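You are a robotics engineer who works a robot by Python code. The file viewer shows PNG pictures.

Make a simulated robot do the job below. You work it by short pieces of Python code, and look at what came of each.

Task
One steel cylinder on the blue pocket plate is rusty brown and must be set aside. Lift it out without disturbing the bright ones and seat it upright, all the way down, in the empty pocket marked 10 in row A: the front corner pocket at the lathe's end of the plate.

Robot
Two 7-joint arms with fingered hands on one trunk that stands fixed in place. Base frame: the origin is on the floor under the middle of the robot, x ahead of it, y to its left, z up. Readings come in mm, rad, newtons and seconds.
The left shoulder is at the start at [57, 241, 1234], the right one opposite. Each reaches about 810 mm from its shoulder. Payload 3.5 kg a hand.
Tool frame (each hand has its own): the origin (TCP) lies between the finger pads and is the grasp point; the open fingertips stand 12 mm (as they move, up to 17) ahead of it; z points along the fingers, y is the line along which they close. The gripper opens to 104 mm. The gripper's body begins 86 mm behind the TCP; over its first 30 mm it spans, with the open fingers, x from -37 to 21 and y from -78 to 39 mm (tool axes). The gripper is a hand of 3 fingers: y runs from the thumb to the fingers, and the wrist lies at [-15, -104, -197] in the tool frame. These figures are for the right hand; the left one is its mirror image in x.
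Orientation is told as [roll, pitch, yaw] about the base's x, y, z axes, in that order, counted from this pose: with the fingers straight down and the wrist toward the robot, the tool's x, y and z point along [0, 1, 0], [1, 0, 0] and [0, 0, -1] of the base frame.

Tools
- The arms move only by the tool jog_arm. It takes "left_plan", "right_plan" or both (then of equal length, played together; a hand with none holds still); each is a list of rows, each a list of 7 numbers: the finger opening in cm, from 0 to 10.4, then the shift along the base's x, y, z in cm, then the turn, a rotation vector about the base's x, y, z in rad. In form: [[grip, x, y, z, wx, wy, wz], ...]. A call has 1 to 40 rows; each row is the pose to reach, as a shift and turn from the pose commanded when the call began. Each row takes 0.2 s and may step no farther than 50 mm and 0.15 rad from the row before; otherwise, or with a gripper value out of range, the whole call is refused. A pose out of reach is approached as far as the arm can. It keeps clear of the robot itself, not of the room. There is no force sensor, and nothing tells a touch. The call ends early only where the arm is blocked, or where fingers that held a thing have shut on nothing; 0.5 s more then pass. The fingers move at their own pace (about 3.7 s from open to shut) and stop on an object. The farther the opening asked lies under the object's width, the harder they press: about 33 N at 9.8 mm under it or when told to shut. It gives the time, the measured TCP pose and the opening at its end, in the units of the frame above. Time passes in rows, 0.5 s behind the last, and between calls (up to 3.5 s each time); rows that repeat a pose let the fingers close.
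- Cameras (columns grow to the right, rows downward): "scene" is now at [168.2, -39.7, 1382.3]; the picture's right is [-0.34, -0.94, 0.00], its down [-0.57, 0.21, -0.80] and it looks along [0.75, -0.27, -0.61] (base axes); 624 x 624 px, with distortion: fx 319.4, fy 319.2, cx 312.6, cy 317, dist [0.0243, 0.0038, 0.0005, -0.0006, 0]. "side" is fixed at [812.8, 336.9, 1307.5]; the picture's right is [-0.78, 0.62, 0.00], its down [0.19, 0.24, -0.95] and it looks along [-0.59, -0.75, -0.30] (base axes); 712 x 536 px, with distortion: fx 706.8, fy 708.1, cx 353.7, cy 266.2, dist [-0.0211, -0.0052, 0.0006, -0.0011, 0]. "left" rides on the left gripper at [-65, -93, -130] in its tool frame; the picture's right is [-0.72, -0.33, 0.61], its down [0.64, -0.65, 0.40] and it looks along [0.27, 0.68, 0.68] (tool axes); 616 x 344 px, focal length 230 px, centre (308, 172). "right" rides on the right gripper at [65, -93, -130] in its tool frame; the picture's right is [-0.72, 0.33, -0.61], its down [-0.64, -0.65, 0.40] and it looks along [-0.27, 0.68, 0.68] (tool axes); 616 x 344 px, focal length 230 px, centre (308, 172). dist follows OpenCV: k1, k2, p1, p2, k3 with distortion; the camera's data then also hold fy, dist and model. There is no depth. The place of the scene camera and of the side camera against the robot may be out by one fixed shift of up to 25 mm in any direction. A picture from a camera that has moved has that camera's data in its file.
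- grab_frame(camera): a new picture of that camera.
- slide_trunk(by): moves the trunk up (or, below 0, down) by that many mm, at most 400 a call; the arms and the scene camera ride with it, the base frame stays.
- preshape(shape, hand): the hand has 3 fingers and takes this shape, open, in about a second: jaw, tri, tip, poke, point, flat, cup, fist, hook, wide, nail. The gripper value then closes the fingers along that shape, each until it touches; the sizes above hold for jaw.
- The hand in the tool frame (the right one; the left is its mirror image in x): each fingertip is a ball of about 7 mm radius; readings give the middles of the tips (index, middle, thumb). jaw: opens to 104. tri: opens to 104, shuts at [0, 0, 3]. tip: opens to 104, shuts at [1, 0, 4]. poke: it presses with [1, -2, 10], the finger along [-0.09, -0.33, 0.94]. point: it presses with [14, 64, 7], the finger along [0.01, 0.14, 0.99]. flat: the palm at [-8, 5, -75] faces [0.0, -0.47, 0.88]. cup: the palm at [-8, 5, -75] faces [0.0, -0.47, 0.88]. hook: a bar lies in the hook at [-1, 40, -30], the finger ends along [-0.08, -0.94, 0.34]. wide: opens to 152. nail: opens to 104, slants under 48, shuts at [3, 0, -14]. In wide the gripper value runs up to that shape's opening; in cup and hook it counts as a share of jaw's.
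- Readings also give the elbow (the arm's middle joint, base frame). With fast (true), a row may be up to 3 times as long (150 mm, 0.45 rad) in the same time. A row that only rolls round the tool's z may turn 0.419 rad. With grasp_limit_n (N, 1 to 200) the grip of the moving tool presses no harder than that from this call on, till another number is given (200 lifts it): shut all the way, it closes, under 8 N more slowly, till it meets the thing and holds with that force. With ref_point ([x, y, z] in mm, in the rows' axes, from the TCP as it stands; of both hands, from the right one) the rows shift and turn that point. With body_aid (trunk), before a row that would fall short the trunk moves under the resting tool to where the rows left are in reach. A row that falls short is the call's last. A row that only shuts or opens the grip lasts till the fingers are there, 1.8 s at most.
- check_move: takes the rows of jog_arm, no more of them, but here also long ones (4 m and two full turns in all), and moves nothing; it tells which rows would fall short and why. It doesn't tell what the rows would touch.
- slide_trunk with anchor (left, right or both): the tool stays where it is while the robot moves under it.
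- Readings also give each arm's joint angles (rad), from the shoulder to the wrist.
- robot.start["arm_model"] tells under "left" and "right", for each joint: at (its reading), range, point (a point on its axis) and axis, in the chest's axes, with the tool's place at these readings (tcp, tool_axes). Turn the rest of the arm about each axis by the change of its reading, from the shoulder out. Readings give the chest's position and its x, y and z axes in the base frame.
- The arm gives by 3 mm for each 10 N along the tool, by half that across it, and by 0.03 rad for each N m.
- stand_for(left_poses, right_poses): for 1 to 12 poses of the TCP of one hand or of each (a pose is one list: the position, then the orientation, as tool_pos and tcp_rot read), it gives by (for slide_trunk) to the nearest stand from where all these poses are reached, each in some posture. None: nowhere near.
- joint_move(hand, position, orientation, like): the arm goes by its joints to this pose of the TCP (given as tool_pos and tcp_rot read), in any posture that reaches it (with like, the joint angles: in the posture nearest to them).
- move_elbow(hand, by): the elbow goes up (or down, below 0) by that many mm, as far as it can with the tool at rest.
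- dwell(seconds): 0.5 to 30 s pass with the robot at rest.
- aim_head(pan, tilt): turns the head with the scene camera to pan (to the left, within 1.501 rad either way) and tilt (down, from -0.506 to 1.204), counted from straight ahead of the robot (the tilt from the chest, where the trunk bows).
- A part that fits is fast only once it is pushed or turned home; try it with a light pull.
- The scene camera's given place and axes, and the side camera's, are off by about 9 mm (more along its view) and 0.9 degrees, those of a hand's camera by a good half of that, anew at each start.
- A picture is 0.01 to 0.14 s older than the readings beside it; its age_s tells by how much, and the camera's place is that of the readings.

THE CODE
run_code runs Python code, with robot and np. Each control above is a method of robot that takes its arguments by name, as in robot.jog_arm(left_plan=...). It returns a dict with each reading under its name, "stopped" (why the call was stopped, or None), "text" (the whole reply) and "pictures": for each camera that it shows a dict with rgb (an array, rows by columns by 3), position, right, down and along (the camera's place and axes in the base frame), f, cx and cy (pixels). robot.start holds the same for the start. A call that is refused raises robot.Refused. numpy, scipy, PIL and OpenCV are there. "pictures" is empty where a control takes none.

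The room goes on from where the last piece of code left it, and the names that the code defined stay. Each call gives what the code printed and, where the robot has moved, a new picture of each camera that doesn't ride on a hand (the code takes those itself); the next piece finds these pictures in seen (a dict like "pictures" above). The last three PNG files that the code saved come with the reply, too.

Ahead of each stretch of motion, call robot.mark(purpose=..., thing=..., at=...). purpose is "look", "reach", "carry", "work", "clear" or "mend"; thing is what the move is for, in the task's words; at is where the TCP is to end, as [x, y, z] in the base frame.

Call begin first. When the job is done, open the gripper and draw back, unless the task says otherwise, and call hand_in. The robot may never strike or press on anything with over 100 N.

Request:
begin()

```text
The code runs in /workdir/runs/start0.
clock: 0.0
left_tool_pos: [567.2, 14.5, 1175.2]
left_tcp_rot: [0.0, 0.0, -0.001]
left_grip_width: 103.7
left_shape: jaw
left_fingertips: [[-5.8, 57.4, 2.9], [11.6, 58.6, 3.7], [0.1, -59.1, 2.2]]
left_joint angles: [1.66, 0.126, -1.061, 1.414, 0.84, -1.791, 1.03]
left_elbow: [362.5, 252.2, 1242.5]
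right_tool_pos: [374.7, -425.0, 1231.4]
right_tcp_rot: [0.001, -0.002, 0.0]
right_grip_width: 103.5
right_shape: jaw
right_fingertips: [[6.3, 57.8, 3.4], [-11.6, 59.1, 4.4], [0.1, -58.7, 1.9]]
right_joint angles: [0.33, 1.564, 0.513, 2.051, 1.609, -1.656, 0.48]
right_elbow: [79.5, -539.2, 1251.0]
trunk travel left (down, up): [-331.0, 424.0]
chest position: [38.5, -0.1, 1237.4]
chest axes: [[0.9946, -0.0004, -0.1042], [0.0004, 1.0, 0.0], [0.1042, 0.0, 0.9946]]
head pan, tilt: [-0.347, 0.651]
at 0 s; pictures: scene, side
```

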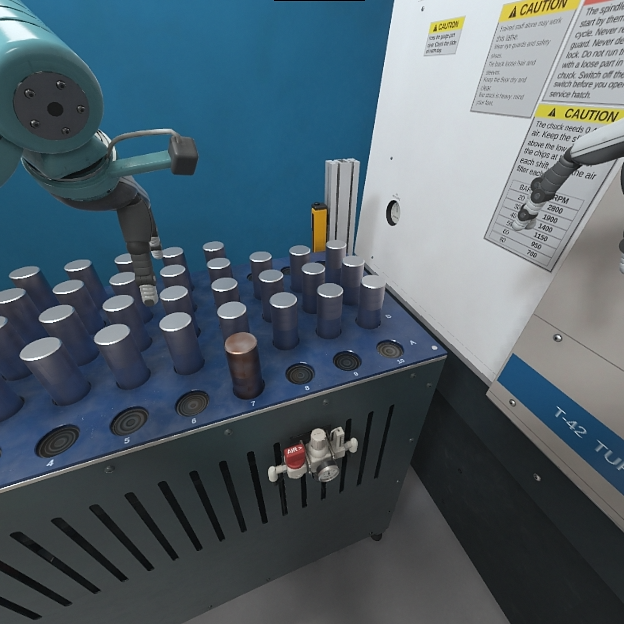

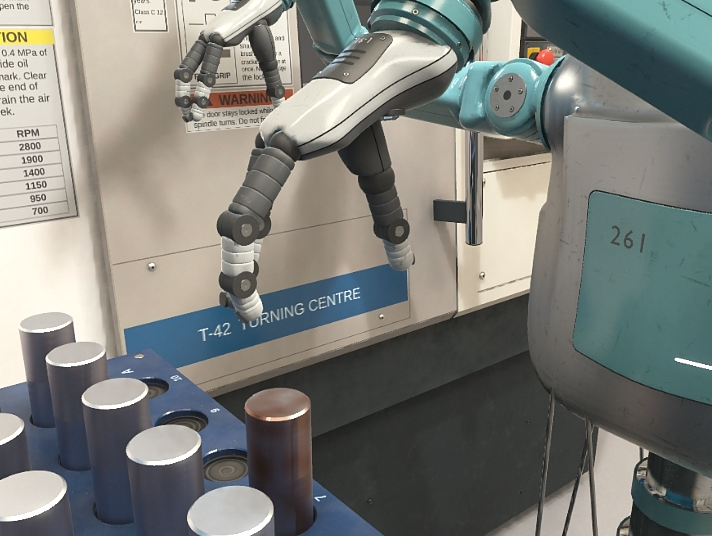

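```python
import cv2, json
from PIL import Image
S=robot.start
print({k:v for k,v in S.items() if k not in('pictures','text')})
for k,p in S['pictures'].items():
    print(k,{a:b for a,b in p.items() if a!='rgb'})
def save(p,name,box=None,s=1):
    im=Image.fromarray(p['rgb'])
    if box: im=im.crop(box)
    im=im.resize((int(im.width*s),int(im.height*s)),Image.BICUBIC)
    im.save(name)
save(S['pictures']['scene'],'a.png',(200,280,460,430),5)
save(S['pictures']['side'],'b.png',(80,330,400,536),4)
L=robot.grab_frame(camera='left'); 
print(L.keys())
save(L['pictures']['left'],'c.png',None,2)
```

```text
{'stopped': None, 'clock': 0.0, 'left_tool_pos': [567.2, 14.5, 1175.2], 'left_tcp_rot': [0.0, 0.0, -0.001], 'left_grip_width': 103.7, 'left_shape': 'jaw', 'left_fingertips': [[-5.8, 57.4, 2.9], [11.6, 58.6, 3.7], [0.1, -59.1, 2.2]], 'left_joint angles': [1.66, 0.126, -1.061, 1.414, 0.84, -1.791, 1.03], 'left_elbow': [362.5, 252.2, 1242.5], 'right_tool_pos': [374.7, -425.0, 1231.4], 'right_tcp_rot': [0.001, -0.002, 0.0], 'right_grip_width': 103.5, 'right_shape': 'jaw', 'right_fingertips': [[6.3, 57.8, 3.4], [-11.6, 59.1, 4.4], [0.1, -58.7, 1.9]], 'right_joint angles': [0.33, 1.564, 0.513, 2.051, 1.609, -1.656, 0.48], 'right_elbow': [79.5, -539.2, 1251.0], 'trunk travel left (down, up)': [-331.0, 424.0], 'chest position': [38.5, -0.1, 1237.4], 'chest axes': [[0.9946, -0.0004, -0.1042], [0.0004, 1.0, 0.0], [0.1042, 0.0, 0.9946]], 'head pan, tilt': [-0.347, 0.651], 'arm_model': {'left': {'at': [1.65981, 0.12619, -1.06168, 1.41407, 0.84038, -1.79141, 1.0294], 'range': [[-1.15192, 2.96706], [-0.40143, 2.56563], [-2.56563, 2.56563], [0.03491, 2.51327], [-2.86234, 2.86234], [-2.00713, 2.00713], [-3.00197, 3.00197]], 'point': [[20.0, 173.5, 0.0], [20.0, 240.5, 0.0], [109.4, 251.9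, 8.0], [319.9, 253.6, 40.8], [367.2, 186.6, 85.9], [408.8, 28.3, 181.1], [446.2, 28.3, 140.9]], 'axis': [[0.0, -1.0, 0.0], [-0.0889, 0.0, 0.996], [-0.9881, -0.1259, -0.0882], [0.1388, -0.4835, -0.8643], [-0.2195, 0.836, -0.5029], [-0.6267, -0.5158, -0.584], [-0.6815, -0.0005, 0.7318]], 'slides': [False, False, False, False, False, False, False], 'tcp': [533.1, 13.3, -4.2], 'tool_axes': [[-0.0008, 1.0, 0.0], [0.9946, 0.0008, 0.1039], [0.1039, 0.0, -0.9946]]}, 'right': {'at': [0.33004, 1.56451, 0.5133, 2.05146, 1.6085, -1.65649, 0.47927], 'range': [[-1.15192, 2.96706], [-0.40143, 2.56563], [-2.56563, 2.56563], [0.03491, 2.51327], [-2.86234, 2.86234], [-2.00713, 2.00713], [-3.00197, 3.00197]], 'point': [[20.0, -173.5, 0.0], [20.0, -240.5, 0.0], [20.2, -331.0, -0.5], [39.7, -542.2, 19.6], [101.1, -526.8, 88.6], [212.5, -439.8, 214.5], [250.0, -439.8, 174.3]], 'axis': [[0.0, -1.0, 0.0], [-0.946, 0.0, -0.324], [0.0021, -1.0, -0.006], [-0.7468, -0.0056, 0.665], [0.5888, 0.4595, 0.665], [0.3372, -0.8873, 0.3146], [0.6815, -0.0005, -0.7318]], 'slides': [False, False, False, False, False, False, False], 'tcp': [336.9, -424.8, 29.2], 'tool_axes': [[0.0003, 1.0, -0.0004], [0.9946, -0.0003, 0.1039], [0.1039, -0.0004, -0.9946]]}}}
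scene {'position': array([ 168.2,  -39.7, 1382.3]), 'right': array([-0.34  , -0.9404,  0.    ]), 'down': array([-0.5701,  0.2061, -0.7953]), 'along': array([ 0.7479, -0.2704, -0.6062]), 'f': 319.4, 'cx': 312.6, 'cy': 317.0, 'fy': 319.2, 'dist': array([ 0.0243,  0.0038,  0.0005, -0.0006,  0.    ]), 'model': 'radial', 'age_s': 0.024}
right {'position': array([ 281.6, -358.2, 1360.6]), 'right': array([ 0.3261, -0.719 ,  0.6138]), 'down': array([-0.6531, -0.6408, -0.4035]), 'along': array([ 0.6835, -0.2693, -0.6785]), 'f': 229.5, 'cx': 308.0, 'cy': 172.0, 'age_s': 0.018}
left {'position': array([ 474.4,  -52.5, 1306.4]), 'right': array([-0.3262, -0.719 , -0.6136]), 'down': array([-0.653 ,  0.6407, -0.4037]), 'along': array([ 0.6836,  0.269 , -0.6786]), 'f': 229.5, 'cx': 308.0, 'cy': 172.0, 'age_s': 0.028}
side {'position': array([ 812.8,  336.9, 1307.5]), 'right': array([-0.7825,  0.6226,  0.    ]), 'down': array([ 0.189 ,  0.2376, -0.9528]), 'along': array([-0.5932, -0.7456, -0.3036]), 'f': 706.8, 'cx': 353.7, 'cy': 266.2, 'fy': 708.1, 'dist': array([-0.0211, -0.0052,  0.0006, -0.0011,  0.    ]), 'model': 'radial', 'age_s': 0.041}
dict_keys(['stopped', 'text', 'taken', 'pictures'])
at 0 s; pictures: a.png, b.png, c.png
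```

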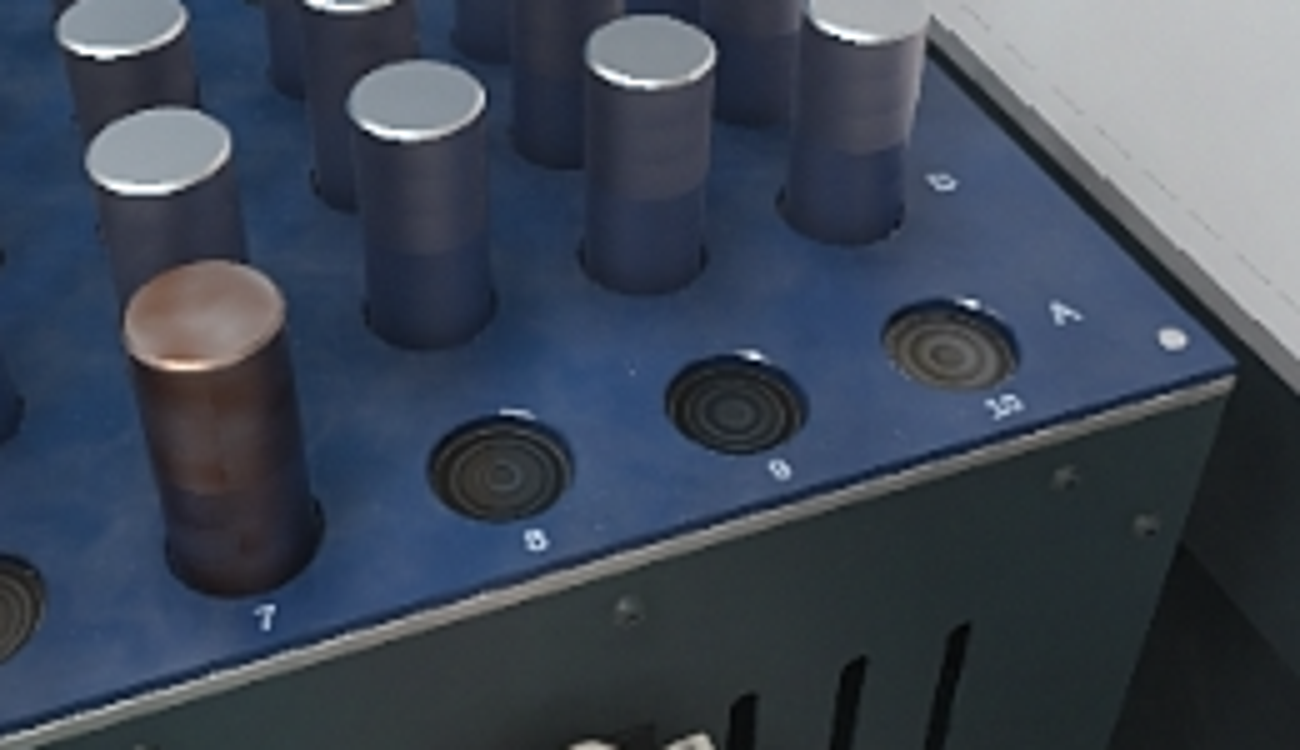

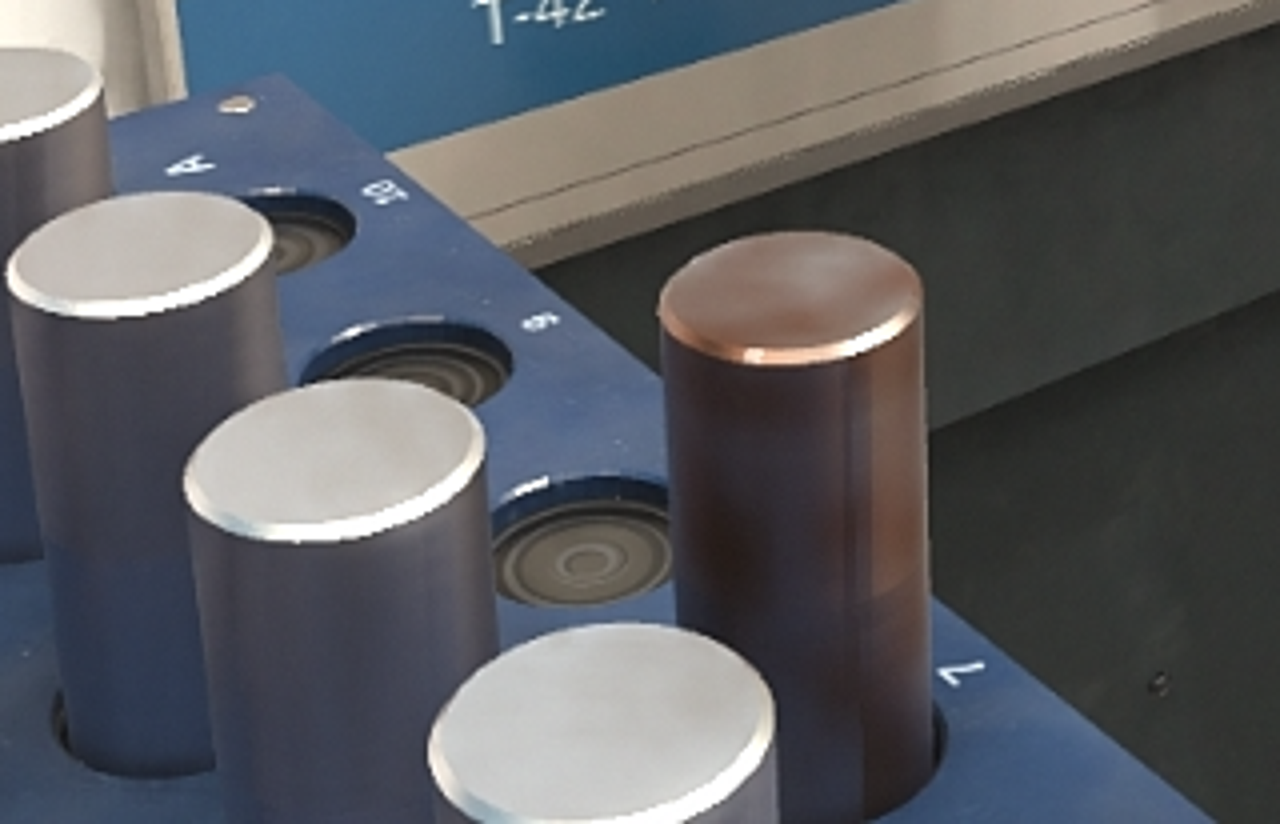

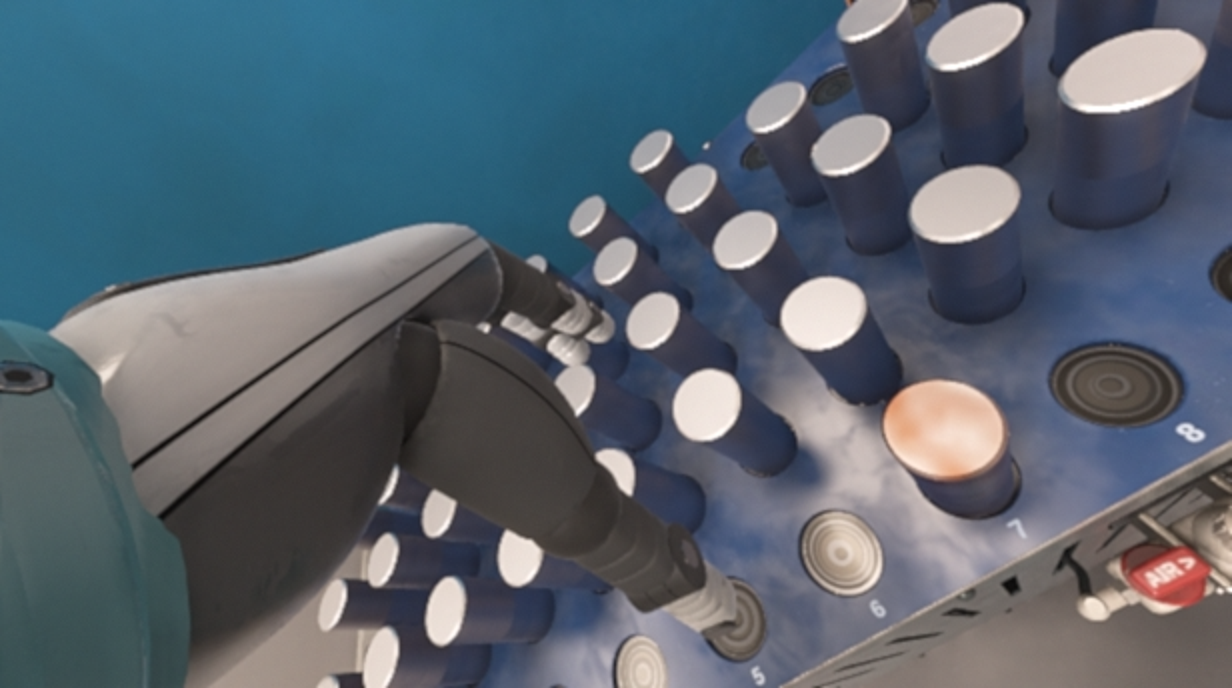

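```python
P0={k:S['pictures'][k] for k in S['pictures']}
def Kd(p):
    K=np.array([[p['f'],0,p['cx']],[0,p.get('fy',p['f']),p['cy']],[0,0,1.]])
    return K,np.array(p.get('dist',np.zeros(5)),float)
def Rm(p):
    R=np.array([p['right'],p['down'],p['along']],float)
    u,_,vt=np.linalg.svd(R); return u@vt
def ray(p,uv):
    K,d=Kd(p)
    x=cv2.undistortPoints(np.array([[uv]],float),K,d)[0,0]
    v=Rm(p).T@np.array([x[0],x[1],1]); return np.array(p['position'],float),v/np.linalg.norm(v)
def proj(p,X):
    K,d=Kd(p); X=np.atleast_2d(np.array(X,float))
    Xc=(X-p['position'])@Rm(p).T
    return cv2.projectPoints(Xc,np.zeros(3),np.zeros(3),K,d)[0][:,0]
def tri(obs):
    A=np.zeros((3,3));b=np.zeros(3);rs=[]
    for p,uv in obs:
        o,v=ray(p,uv);M=np.eye(3)-np.outer(v,v);A+=M;b+=M@o;rs.append((o,M))
    X=np.linalg.solve(A,b)
    return X.round(1),[round(float(np.linalg.norm(M@(X-o))),1) for o,M in rs]
def onz(p,uv,z):
    o,v=ray(p,uv);return o+v*(z-o[2])/v[2]
sc=lambda x,y:(200+x/5-.5+.1,280+y/5-.5+.1)
sd=lambda x,y:(80+x/4-.5+.1,330+y/4-.5+.1)
lf=lambda x,y:(x/2-.25,y/2-.25)
print('rusty top',tri([(P0['scene'],sc(205,314)),(P0['side'],sd(791,294)),(P0['left'],lf(945,428))]))
print('rusty top',tri([(P0['scene'],sc(205,314)),(P0['side'],sd(791,294))]))
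print('B7 top',tri([(P0['scene'],sc(159,149)),(P0['side'],sd(335,455)),(P0['left'],lf(823,313))]))
print('B8 top',tri([(P0['scene'],sc(417,98)),(P0['side'],sd(140,251)),(P0['left'],lf(965,203))]))
print('A8 floor',tri([(P0['scene'],sc(502,475)),(P0['side'],sd(583,563)),(P0['left'],lf(1109,384))]))
print('7 label',tri([(P0['scene'],sc(266,617)),(P0['side'],sd(961,672)),(P0['left'],lf(1017,529))]))
print('10 label',tri([(P0['scene'],sc(1003,406)),(P0['side'],sd(385,191))]))
print('screw',tri([(P0['scene'],sc(1172,339)),(P0['side'],sd(235,104))]))
save(P0['right'],'a.png',None,2)
save(P0['scene'],'b.png',(0,100,400,500),3)
save(P0['side'],'c.png',None,2)
```

```text
rusty top (array([ 554.4,  -72.1, 1046.6]), [11.6, 5.7, 11.5])
rusty top (array([ 562.2,  -63.9, 1048.1]), [4.4, 4.4])
B7 top (array([ 647.1,  -71.7, 1045.9]), [11.7, 5.2, 11.9])
B8 top (array([ 645.8, -165.2, 1047.1]), [10.7, 5.1, 12.2])
A8 floor (array([ 555.5, -164.8,  939.2]), [9.4, 5.1, 10.0])
7 label (array([516.8, -71.3, 945.5]), [10.7, 5.8, 10.1])
10 label (array([ 521.8, -346.4,  947. ]), [2.4, 2.4])
screw (array([ 531.6, -430.3,  946.3]), [1.9, 1.9])
at 0 s; pictures: a.png, b.png, c.png
```

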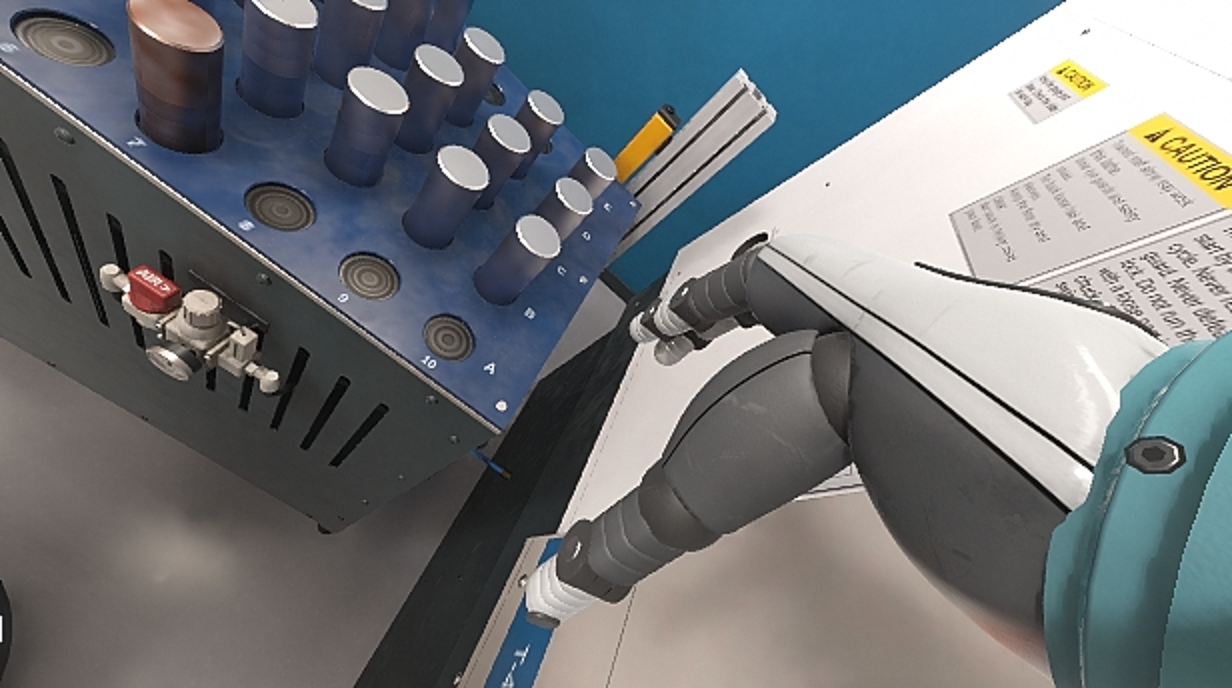

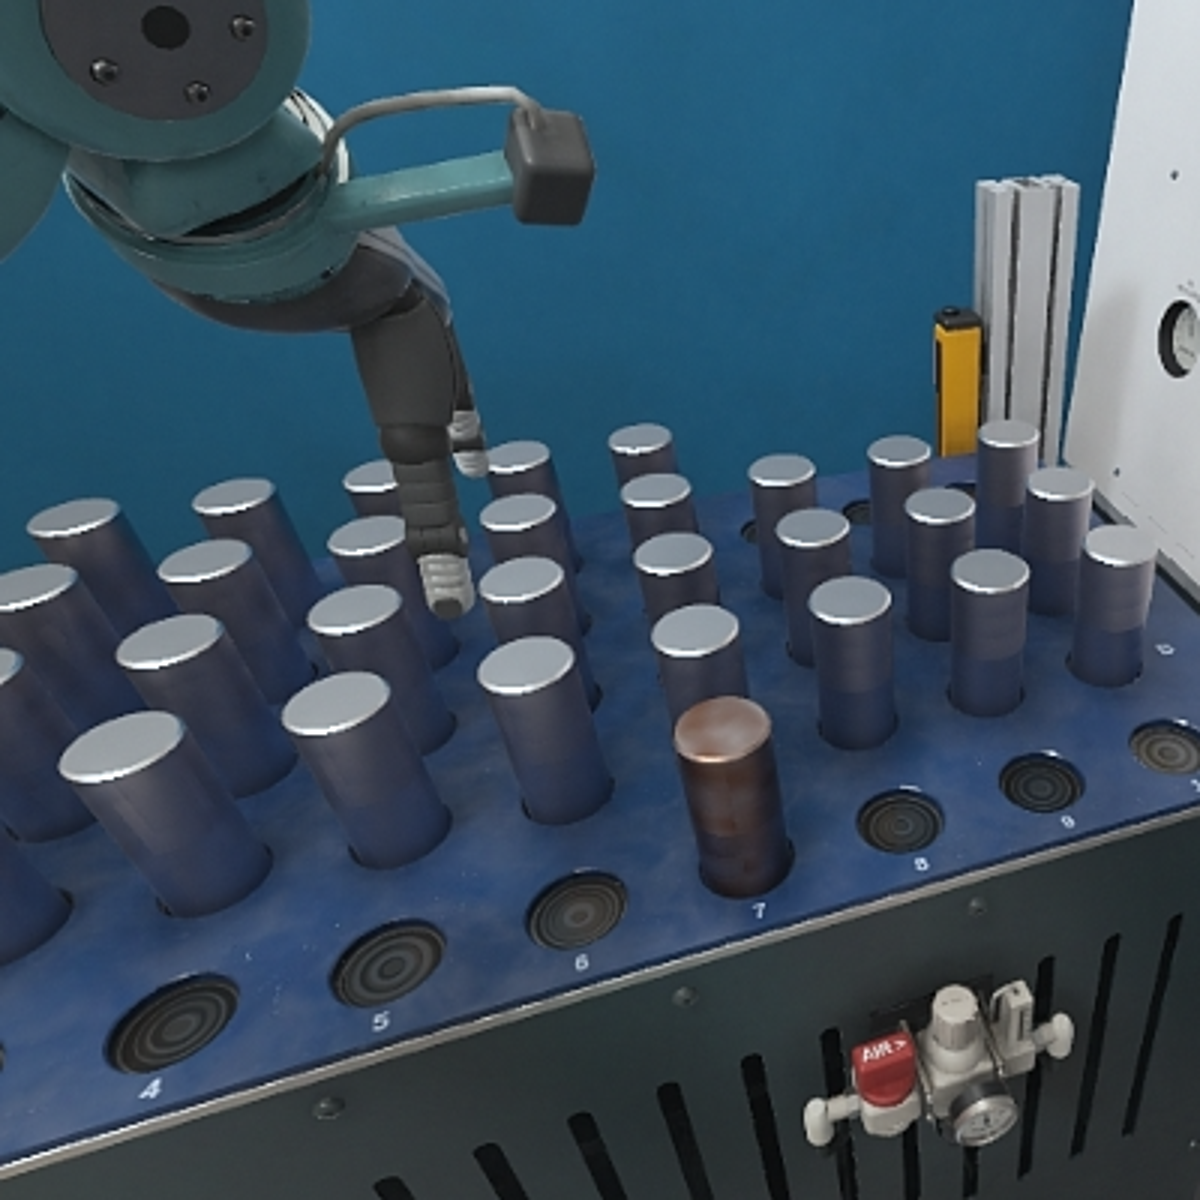

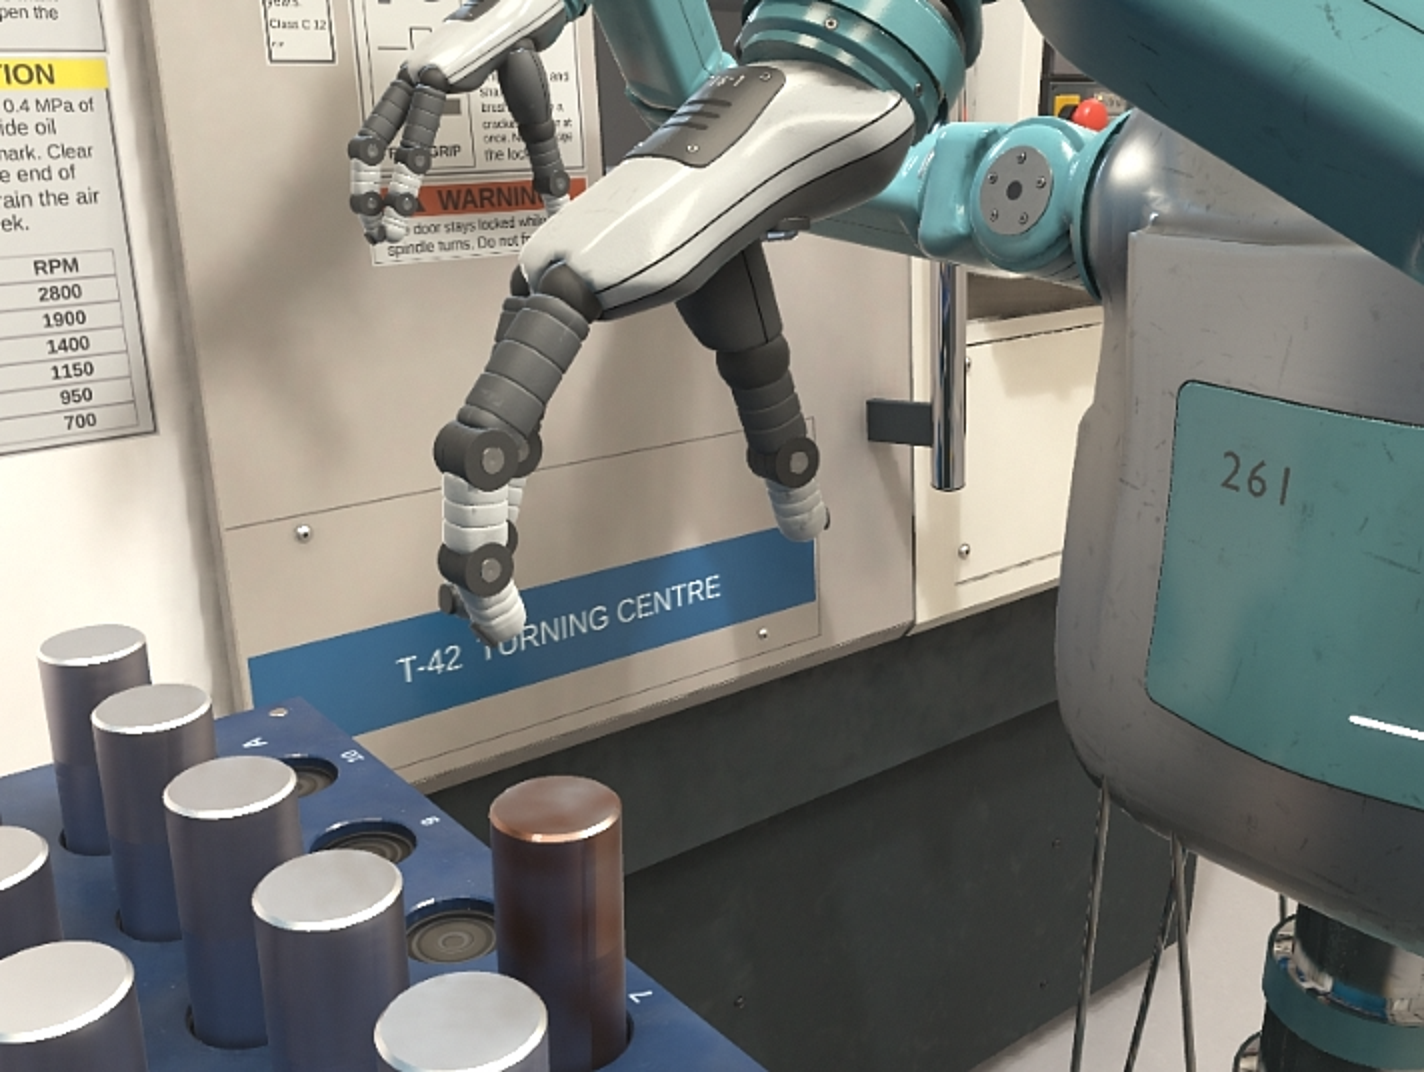

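```python
from scipy.optimize import least_squares
from scipy.spatial.transform import Rotation as Ro
s3=lambda x,y:((x+.5)/3-.5,100+(y+.5)/3-.5)
h2=lambda x,y:((x+.5)/2-.5,(y+.5)/2-.5)
clicks={
'scene':{'t':{k:s3(*v) for k,v in dict(A7=(722,729),B4=(122,745),B5=(336,702),B6=(526,664),B7=(695,630),B8=(850,598),B9=(990,569),B10=(1119,543),C4=(170,641),C5=(355,609),C6=(521,579),C7=(673,552),C8=(813,527),C9=(940,505),C10=(1059,483),D4=(205,561),D6=(518,512),D7=(656,490),D8=(782,469),D9=(899,450),D10=(1008,433),E4=(233,495),E3=(73,518),E7=(639,438)).items()},
 'f':{k:s3(*v) for k,v in dict(A4=(177,1028),A5=(392,968),A6=(578,915),A8=(901,824),A9=(1041,787),A10=(1167,753)).items()}},
'side':{'t':{k:h2(*v) for k,v in dict(B10=(91,645),B9=(151,707),B8=(230,786),B7=(327,888),B6=(461,1025),A7=(555,807)).items()},'f':{'A8':sd(583,563)}},
'right':{'t':{k:h2(*v) for k,v in dict(B8=(378,91),B9=(463,168),B10=(538,236),C8=(439,65),C9=(509,133),C10=(573,196),D8=(484,46),D9=(545,106),D10=(600,163)).items()},'f':{k:h2(*v) for k,v in dict(A6=(66,40),A8=(280,207),A9=(369,277),A10=(447,339)).items()}},
'left':{'t':{k:h2(*v) for k,v in dict(A7=(945,428),B7=(823,313),B8=(965,203),B9=(1131,70),B6=(707,405),C7=(746,240),C8=(852,145),C9=(975,36),C6=(653,321),D7=(692,189),D8=(777,108),D6=(616,262),E7=(652,152),E6=(588,216)).items()},'f':{k:h2(*v) for k,v in dict(A8=(1109,384),A6=(841,551)).items()}}}
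cams=['scene','side','right','left']
def corr(p,c):
    # c: shift in camera axes (mm), rotvec in camera axes (deg)
    R=Rm(p); q=dict(p)
    q['position']=np.array(p['position'])+R.T@c[:3]
    R2=Ro.from_rotvec(np.radians(c[3:6])).as_matrix()@R
    q['right'],q['down'],q['along']=R2
    return q
def pk(g,name):
    i=ord(name[0])-65;j=int(name[1:])-7
    a=np.radians(g[2]);ex=np.array([np.cos(a),np.sin(a)]);ey=np.array([np.sin(a),-np.cos(a)])
    return g[:2]+ex*i*g[3]+ey*j*g[4]
sig={'scene':[10,10,12,.6,.6,.6],'side':[10,10,12,.6,.6,.6],'right':[3,3,4,.35,.35,.35],'left':[3,3,4,.35,.35,.35]}
def res(x):
    g=x[:7];r=[]
    for n,c in enumerate(cams):
        cc=x[7+6*n:13+6*n];q=corr(P0[c],cc)
        for t,z in(('t',g[5]),('f',g[6])):
            for k,uv in clicks[c][t].items():
                r+=list((proj(q,[*pk(g,k),z])[0]-uv)/.5)
        r+=list(cc/sig[c])
    return np.array(r)
x0=np.r_[555,-72,0,92,92,1047,939,np.zeros(24)]
o=least_squares(res,x0,loss='soft_l1');X=o.x
cov=np.linalg.inv(o.jac.T@o.jac)
np.set_printoptions(precision=2,suppress=True,linewidth=150)
print(X[:7],np.sqrt(np.diag(cov))[:7]);print(X[7:].reshape(4,6));print(np.std(o.fun))
Q={c:corr(P0[c],X[7+6*n:13+6*n]) for n,c in enumerate(cams)}
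print('door screw',tri([(Q['scene'],(558,338)),(Q['side'],(152,267)),(Q['right'],(262,290))]))
print('door screw2',tri([(Q['scene'],(537,478)),(Q['side'],(381,317))]))
print('panel',tri([(Q['scene'],(391.5,158)),(Q['right'],(414,92))]))
print('plate screw',tri([(Q['scene'],sc(1172,339)),(Q['side'],sd(235,104)),(Q['right'],h2(501,406))]))
R0=np.array([[0,1,0],[1,0,0],[0,0,-1.]]).T
def Rt(rpy): return Ro.from_euler('xyz',rpy).as_matrix()@R0
def tips(r,h): return np.array(r[h+'_tool_pos'])+np.array(r[h+'_fingertips'])@Rt(r[h+'_tcp_rot']).T
def overlay(q,name,curves,box=None,s=2,pts=()):
    im=q['rgb'];box=box or (0,0,im.shape[1],im.shape[0])
    im=cv2.resize(np.ascontiguousarray(im[box[1]:box[3],box[0]:box[2]]),None,fx=s,fy=s,interpolation=cv2.INTER_CUBIC)
    T=lambda X:(proj(q,X)-box[:2]+.5)*s-.5
    for C in curves:
        for u in T(C):
            if abs(u).max()<1e4: cv2.circle(im,tuple(int(round(a)) for a in u),1,(0,255,0),-1)
    for C in pts:
        for u in T(C):
            if abs(u).max()<1e4: cv2.circle(im,tuple(int(round(a)) for a in u),3,(255,0,0),-1)
    Image.fromarray(im).save(name)
def circ(c,z,r,n=40):
    a=np.arange(n)*2*np.pi/n;return np.c_[c[0]+r*np.cos(a),c[1]+r*np.sin(a),np.full(n,z)]
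g=X[:7]
cv=[circ(pk(g,k),g[5],25) for k in('A7','B7','B8','B9','B10')]+[circ(pk(g,k),g[6]+8,27) for k in('A6','A7','A8','A9','A10')]
overlay(Q['side'],'a.png',cv,pts=[tips(S,'left'),tips(S,'right')])
overlay(Q['scene'],'b.png',cv,pts=[tips(S,'left'),tips(S,'right')])
overlay(Q['right'],'c.png',cv,pts=[tips(S,'right')])
```

```text
[ 549.74  -79.87    0.23   91.63   93.33 1042.7   934.97] [3.86 2.99 0.24 1.19 1.18 5.04 6.26]
[[19.6   3.16  9.4   0.22  0.05 -0.1 ]
 [ 8.35 -0.78 10.38 -0.02  0.45  0.22]
 [ 0.15  0.5  -1.58  0.3  -0.33  0.08]
 [-1.56 -0.48  2.98  0.03 -0.16  0.02]]
0.7506714278069905
door screw (array([ 412.5, -560.6, 1003.7]), [23.9, 35.4, 44.3])
door screw2 (array([ 242.7, -352.1,  973.4]), [28.2, 28.2])
panel (array([1105.3, -657.9, 1161.7]), [3.3, 3.3])
plate screw (array([ 523. , -444. ,  941.1]), [1.1, 0.6, 0.8])
at 0 s; pictures: a.png, b.png, c.png
```

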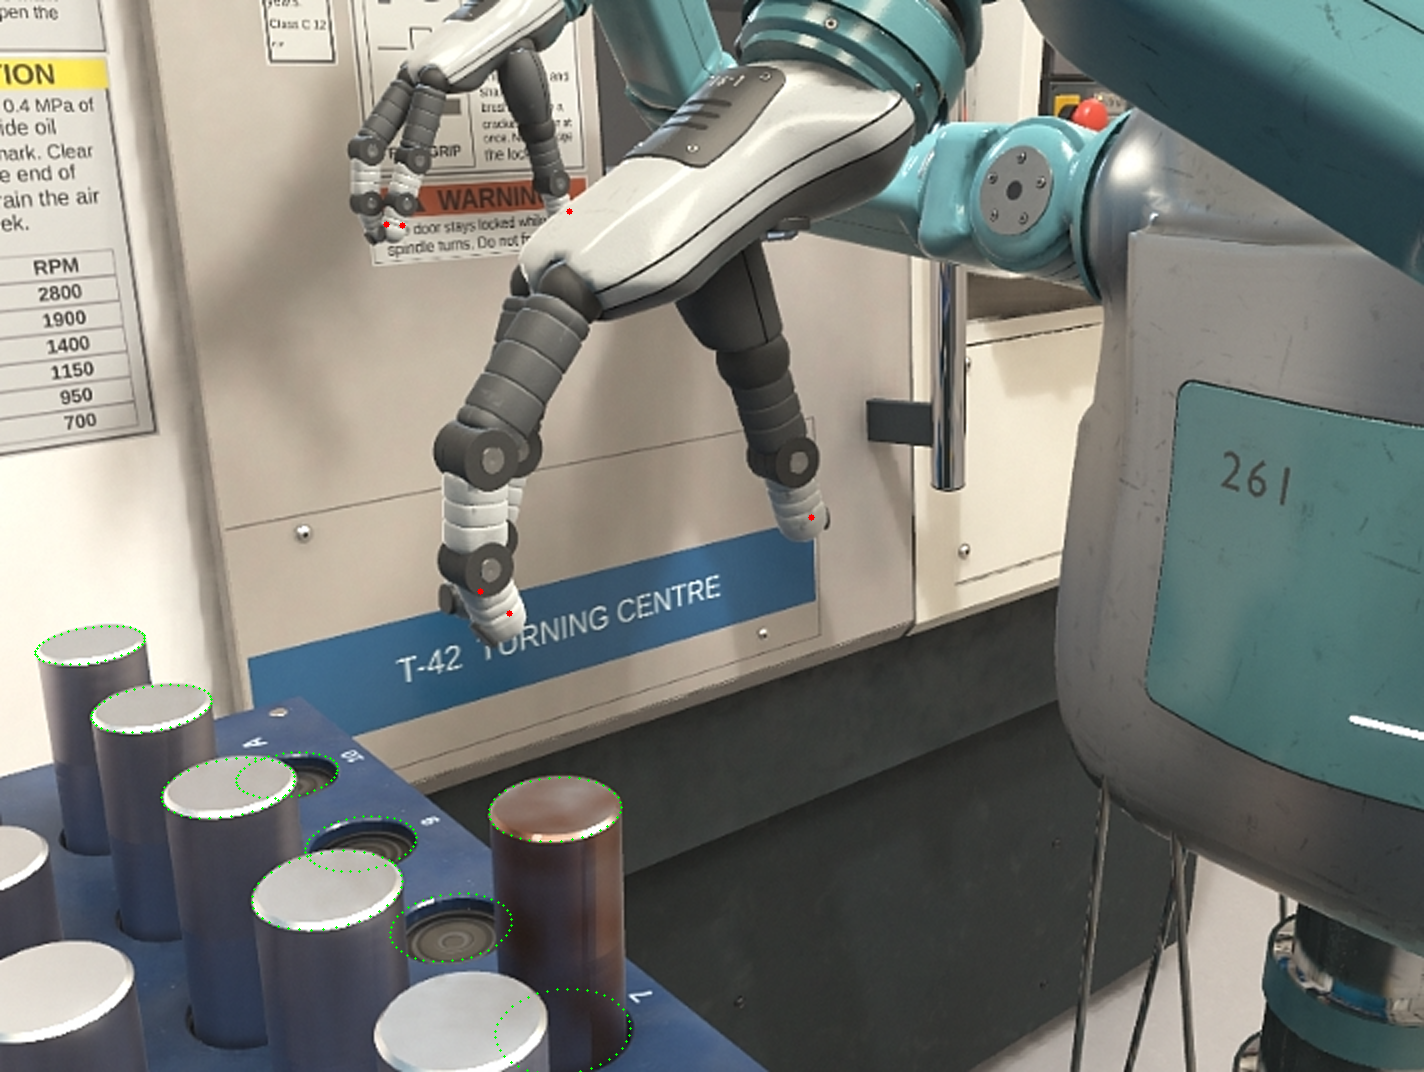

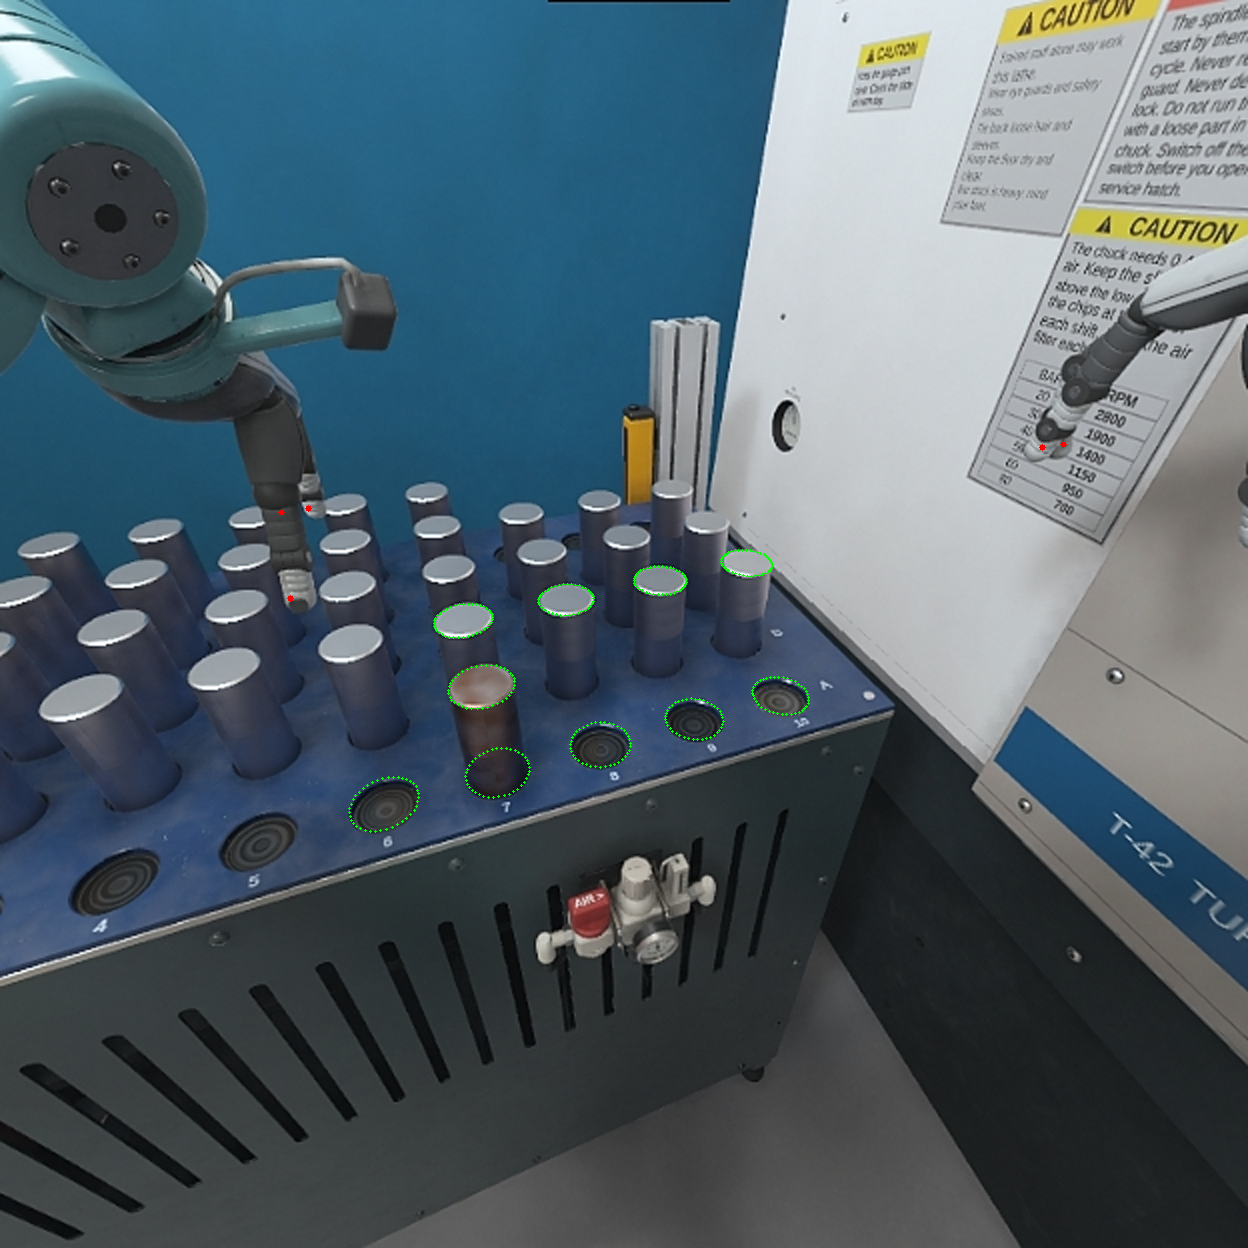

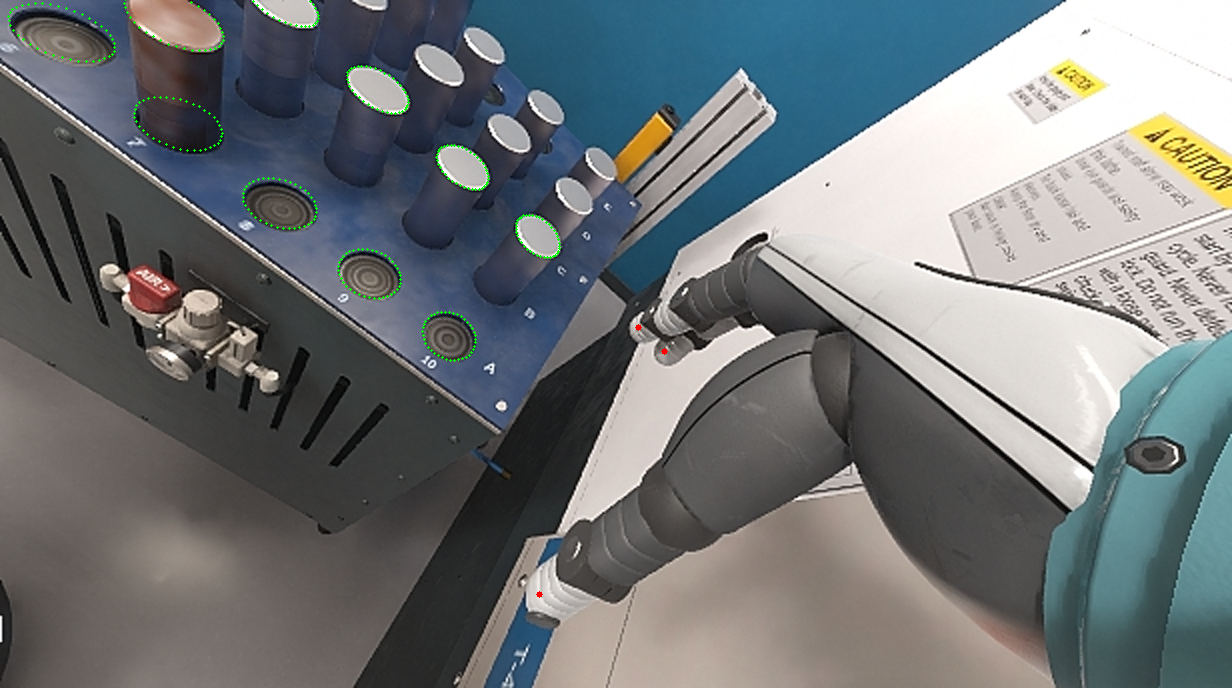

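```python
TL,TR=tips(S,'left'),tips(S,'right')
tipobs={'scene':[(TL[2],h2(299,596)),(TL[0],h2(316,507)),(TR[0],h2(1037,450)),(TR[1],h2(1059,448))],
'side':[(TL[2],h2(802,521)),(TL[1],h2(503,620)),(TR[0],h2(397,229))],
'right':[(TR[0],h2(641,329)),(TR[1],h2(667,353)),(TR[2],h2(545,598))],
'left':[(TL[0],h2(599,327)),(TL[1],h2(573,351)),(TL[2],h2(712,603))]}
def res2(x):
    r=list(res(x))
    for n,c in enumerate(cams):
        q=corr(P0[c],x[7+6*n:13+6*n])
        for Xp,uv in tipobs[c]:
            sg=1.5*q['f']/np.linalg.norm(Xp-q['position'])+.3
            r+=list((proj(q,Xp)[0]-uv)/sg)
    return np.array(r)
o=least_squares(res2,X,loss='soft_l1');X=o.x;cov=np.linalg.inv(o.jac.T@o.jac)
print(X[:7],np.sqrt(np.diag(cov))[:7]);print(X[7:].reshape(4,6));print(o.fun[-26:])
Q={c:corr(P0[c],X[7+6*n:13+6*n]) for n,c in enumerate(cams)};g=X[:7]
print('door',tri([(Q['scene'],(558,338)),(Q['side'],(152,267))]),tri([(Q['scene'],(512.5,402.5)),(Q['right'],(261.5,290))]),tri([(Q['scene'],(537,478)),(Q['right'],(229,340))]))
A7=pk(g,'A7');A10=pk(g,'A10');print(A7,A10)
p0=np.array(S['right_tool_pos'])
for yaw in(0,.5,.8,1.0,1.2):
    rows=[[8,*((np.array(p)-p0)/10),0,0,yaw] for p in([*A7,1075],[*A7,1017],[*A7,1050],[*A10,1050],[*A10,1015],[*A10,1090])]
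    print(yaw,robot.check_move(right_plan=rows)['text'])
```

```text
[ 548.04  -77.      0.22   91.81   93.57 1044.09  936.14] [0.98 0.77 0.16 0.39 0.33 1.15 1.62]
[[17.21  3.36  4.62  0.24 -0.02 -0.09]
 [11.35 -1.94  7.41 -0.04  0.42  0.24]
 [-0.64 -0.36 -4.39  0.3  -0.26  0.07]
 [-4.3   1.91  1.27  0.02 -0.18  0.02]]
[-0.28  0.61 -0.78  0.75  1.04 -0.27  0.5  -0.75 -0.24  0.1  -0.75 -0.52  0.14 -0.28 -0.2   0.09 -0.31 -0.08 -0.25 -1.21  0.53  0.69  0.5   0.5
 -0.49 -0.36]
door (array([ 425. , -618.5,  992.8]), [0.2, 0.2]) (array([ 431.5, -610.9,  805.8]), [1.1, 1.1]) (array([ 334.2, -666.7,  626.2]), [0.4, 0.4])
[548.04 -77.  ] [ 549.1 -357.7]
0 every row is in reach
right fingertips at the last pose, as now bent (base frame): [[608.0, -352.0, 1086.0], [609.0, -369.0, 1085.0], [491.0, -357.0, 1087.0]]
0.5 every row is in reach
right fingertips at the last pose, as now bent (base frame): [[598.0, -324.0, 1086.0], [607.0, -339.0, 1085.0], [498.0, -386.0, 1087.0]]
0.8 every row is in reach
right fingertips at the last pose, as now bent (base frame): [[586.0, -312.0, 1086.0], [599.0, -323.0, 1085.0], [509.0, -400.0, 1087.0]]
1.0 every row is in reach
right fingertips at the last pose, as now bent (base frame): [[576.0, -305.0, 1086.0], [591.0, -314.0, 1085.0], [518.0, -407.0, 1087.0]]
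1.2 every row is in reach
right fingertips at the last pose, as now bent (base frame): [[565.0, -301.0, 1086.0], [582.0, -306.0, 1085.0], [529.0, -412.0, 1087.0]]
at 0 s; pictures: scene, side
```

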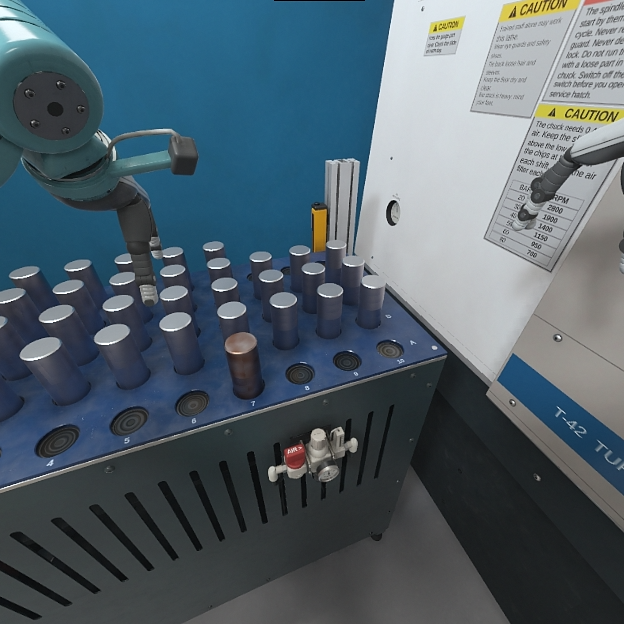

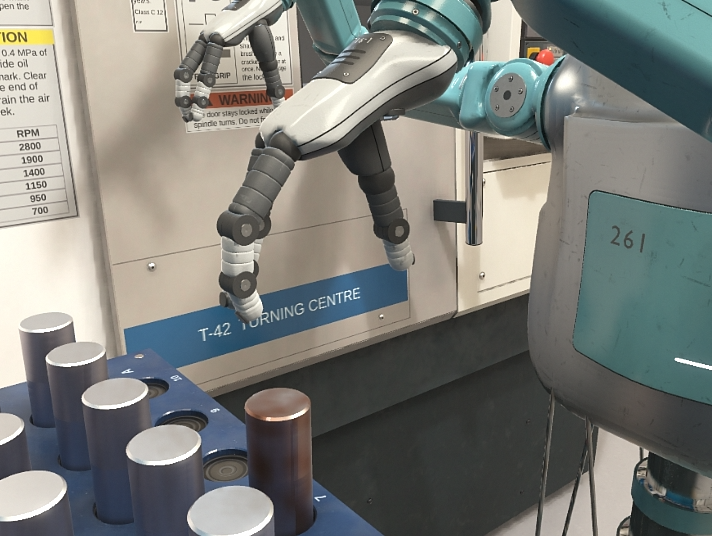

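```python
cmd={'p':np.array(S['right_tool_pos'],float),'R':Ro.identity(),'g':10.4}
def rows_to(p,R=None,grip=None,n=8):
    R=cmd['R'] if R is None else R; grip=cmd['g'] if grip is None else grip
    w=(R*cmd['R'].inv()).as_rotvec();d=(np.array(p,float)-cmd['p'])/10
    out=[]
    for i in range(1,n+1):
        t=i/n;s=t*t*(3-2*t)
        out.append([float(grip),*map(float,d*s),*map(float,w*s)])
    return out
def play(rows,**kw):
    r=robot.jog_arm(right_plan=rows,**kw)
    l=rows[-1];cmd['p']=cmd['p']+np.array(l[1:4])*10;cmd['R']=Ro.from_rotvec(l[4:])*cmd['R'];cmd['g']=l[0]
    print('stopped',r['stopped'],'cmd',cmd['p'],cmd['R'].as_euler('xyz').round(3).tolist())
    for k in('clock','right_tool_pos','right_tcp_rot','right_grip_width','right_fingertips','right_joint angles','right_elbow','left_tool_pos','chest position'):print(' ',k,r.get(k))
    return r
shots=[{'r':S,'p':P0}]
def shoot(r):
    p={c:robot.grab_frame(camera=c)['pictures'][c] for c in cams}
    shots.append({'r':r,'p':p})
    return {c:corr(p[c],X[7+6*n:13+6*n]) for n,c in enumerate(cams)}
YAW=1.0;RG=Ro.from_euler('z',YAW);TG=RG.as_matrix()@R0
pre=np.array([*A7,1075])+TG[:,0]*1.5
robot.mark(purpose='reach',thing='rusty brown steel cylinder',at=[float(pre[0]),float(pre[1]),1018.0])
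r=play(rows_to(pre,RG,8.0,15))
q=shoot(r)
cv=[circ(pk(g,k),g[5],25) for k in('A7','B7','B8','B9','B10')]+[circ(pk(g,k),g[6]+8,26.5) for k in('A6','A7','A8','A9','A10')]
overlay(q['side'],'a.png',cv,pts=[tips(r,'left'),tips(r,'right')])
overlay(q['left'],'b.png',cv,pts=[tips(r,'left'),tips(r,'right')])
overlay(q['right'],'c.png',cv,pts=[tips(r,'right')])
```

```text
stopped None cmd [ 546.78  -76.19 1075.  ] [0.0, 0.0, 1.0]
  clock 4.6
  right_tool_pos [548.1, -77.3, 1074.4]
  right_tcp_rot [-0.004, 0.0, 1.003]
  right_grip_width 79.5
  right_fingertips [[5.6, 46.4, 4.1], [-10.9, 47.2, 4.1], [0.3, -47.4, 2.8]]
  right_joint angles [1.248, 0.412, -0.785, 1.566, 1.187, -1.482, -0.122]
  right_elbow [327.3, -340.6, 1134.9]
  left_tool_pos [567.2, 14.5, 1175.2]
  chest position [37.6, -0.4, 1237.7]
at 5 s; pictures: scene, side, a.png, b.png, c.png
```

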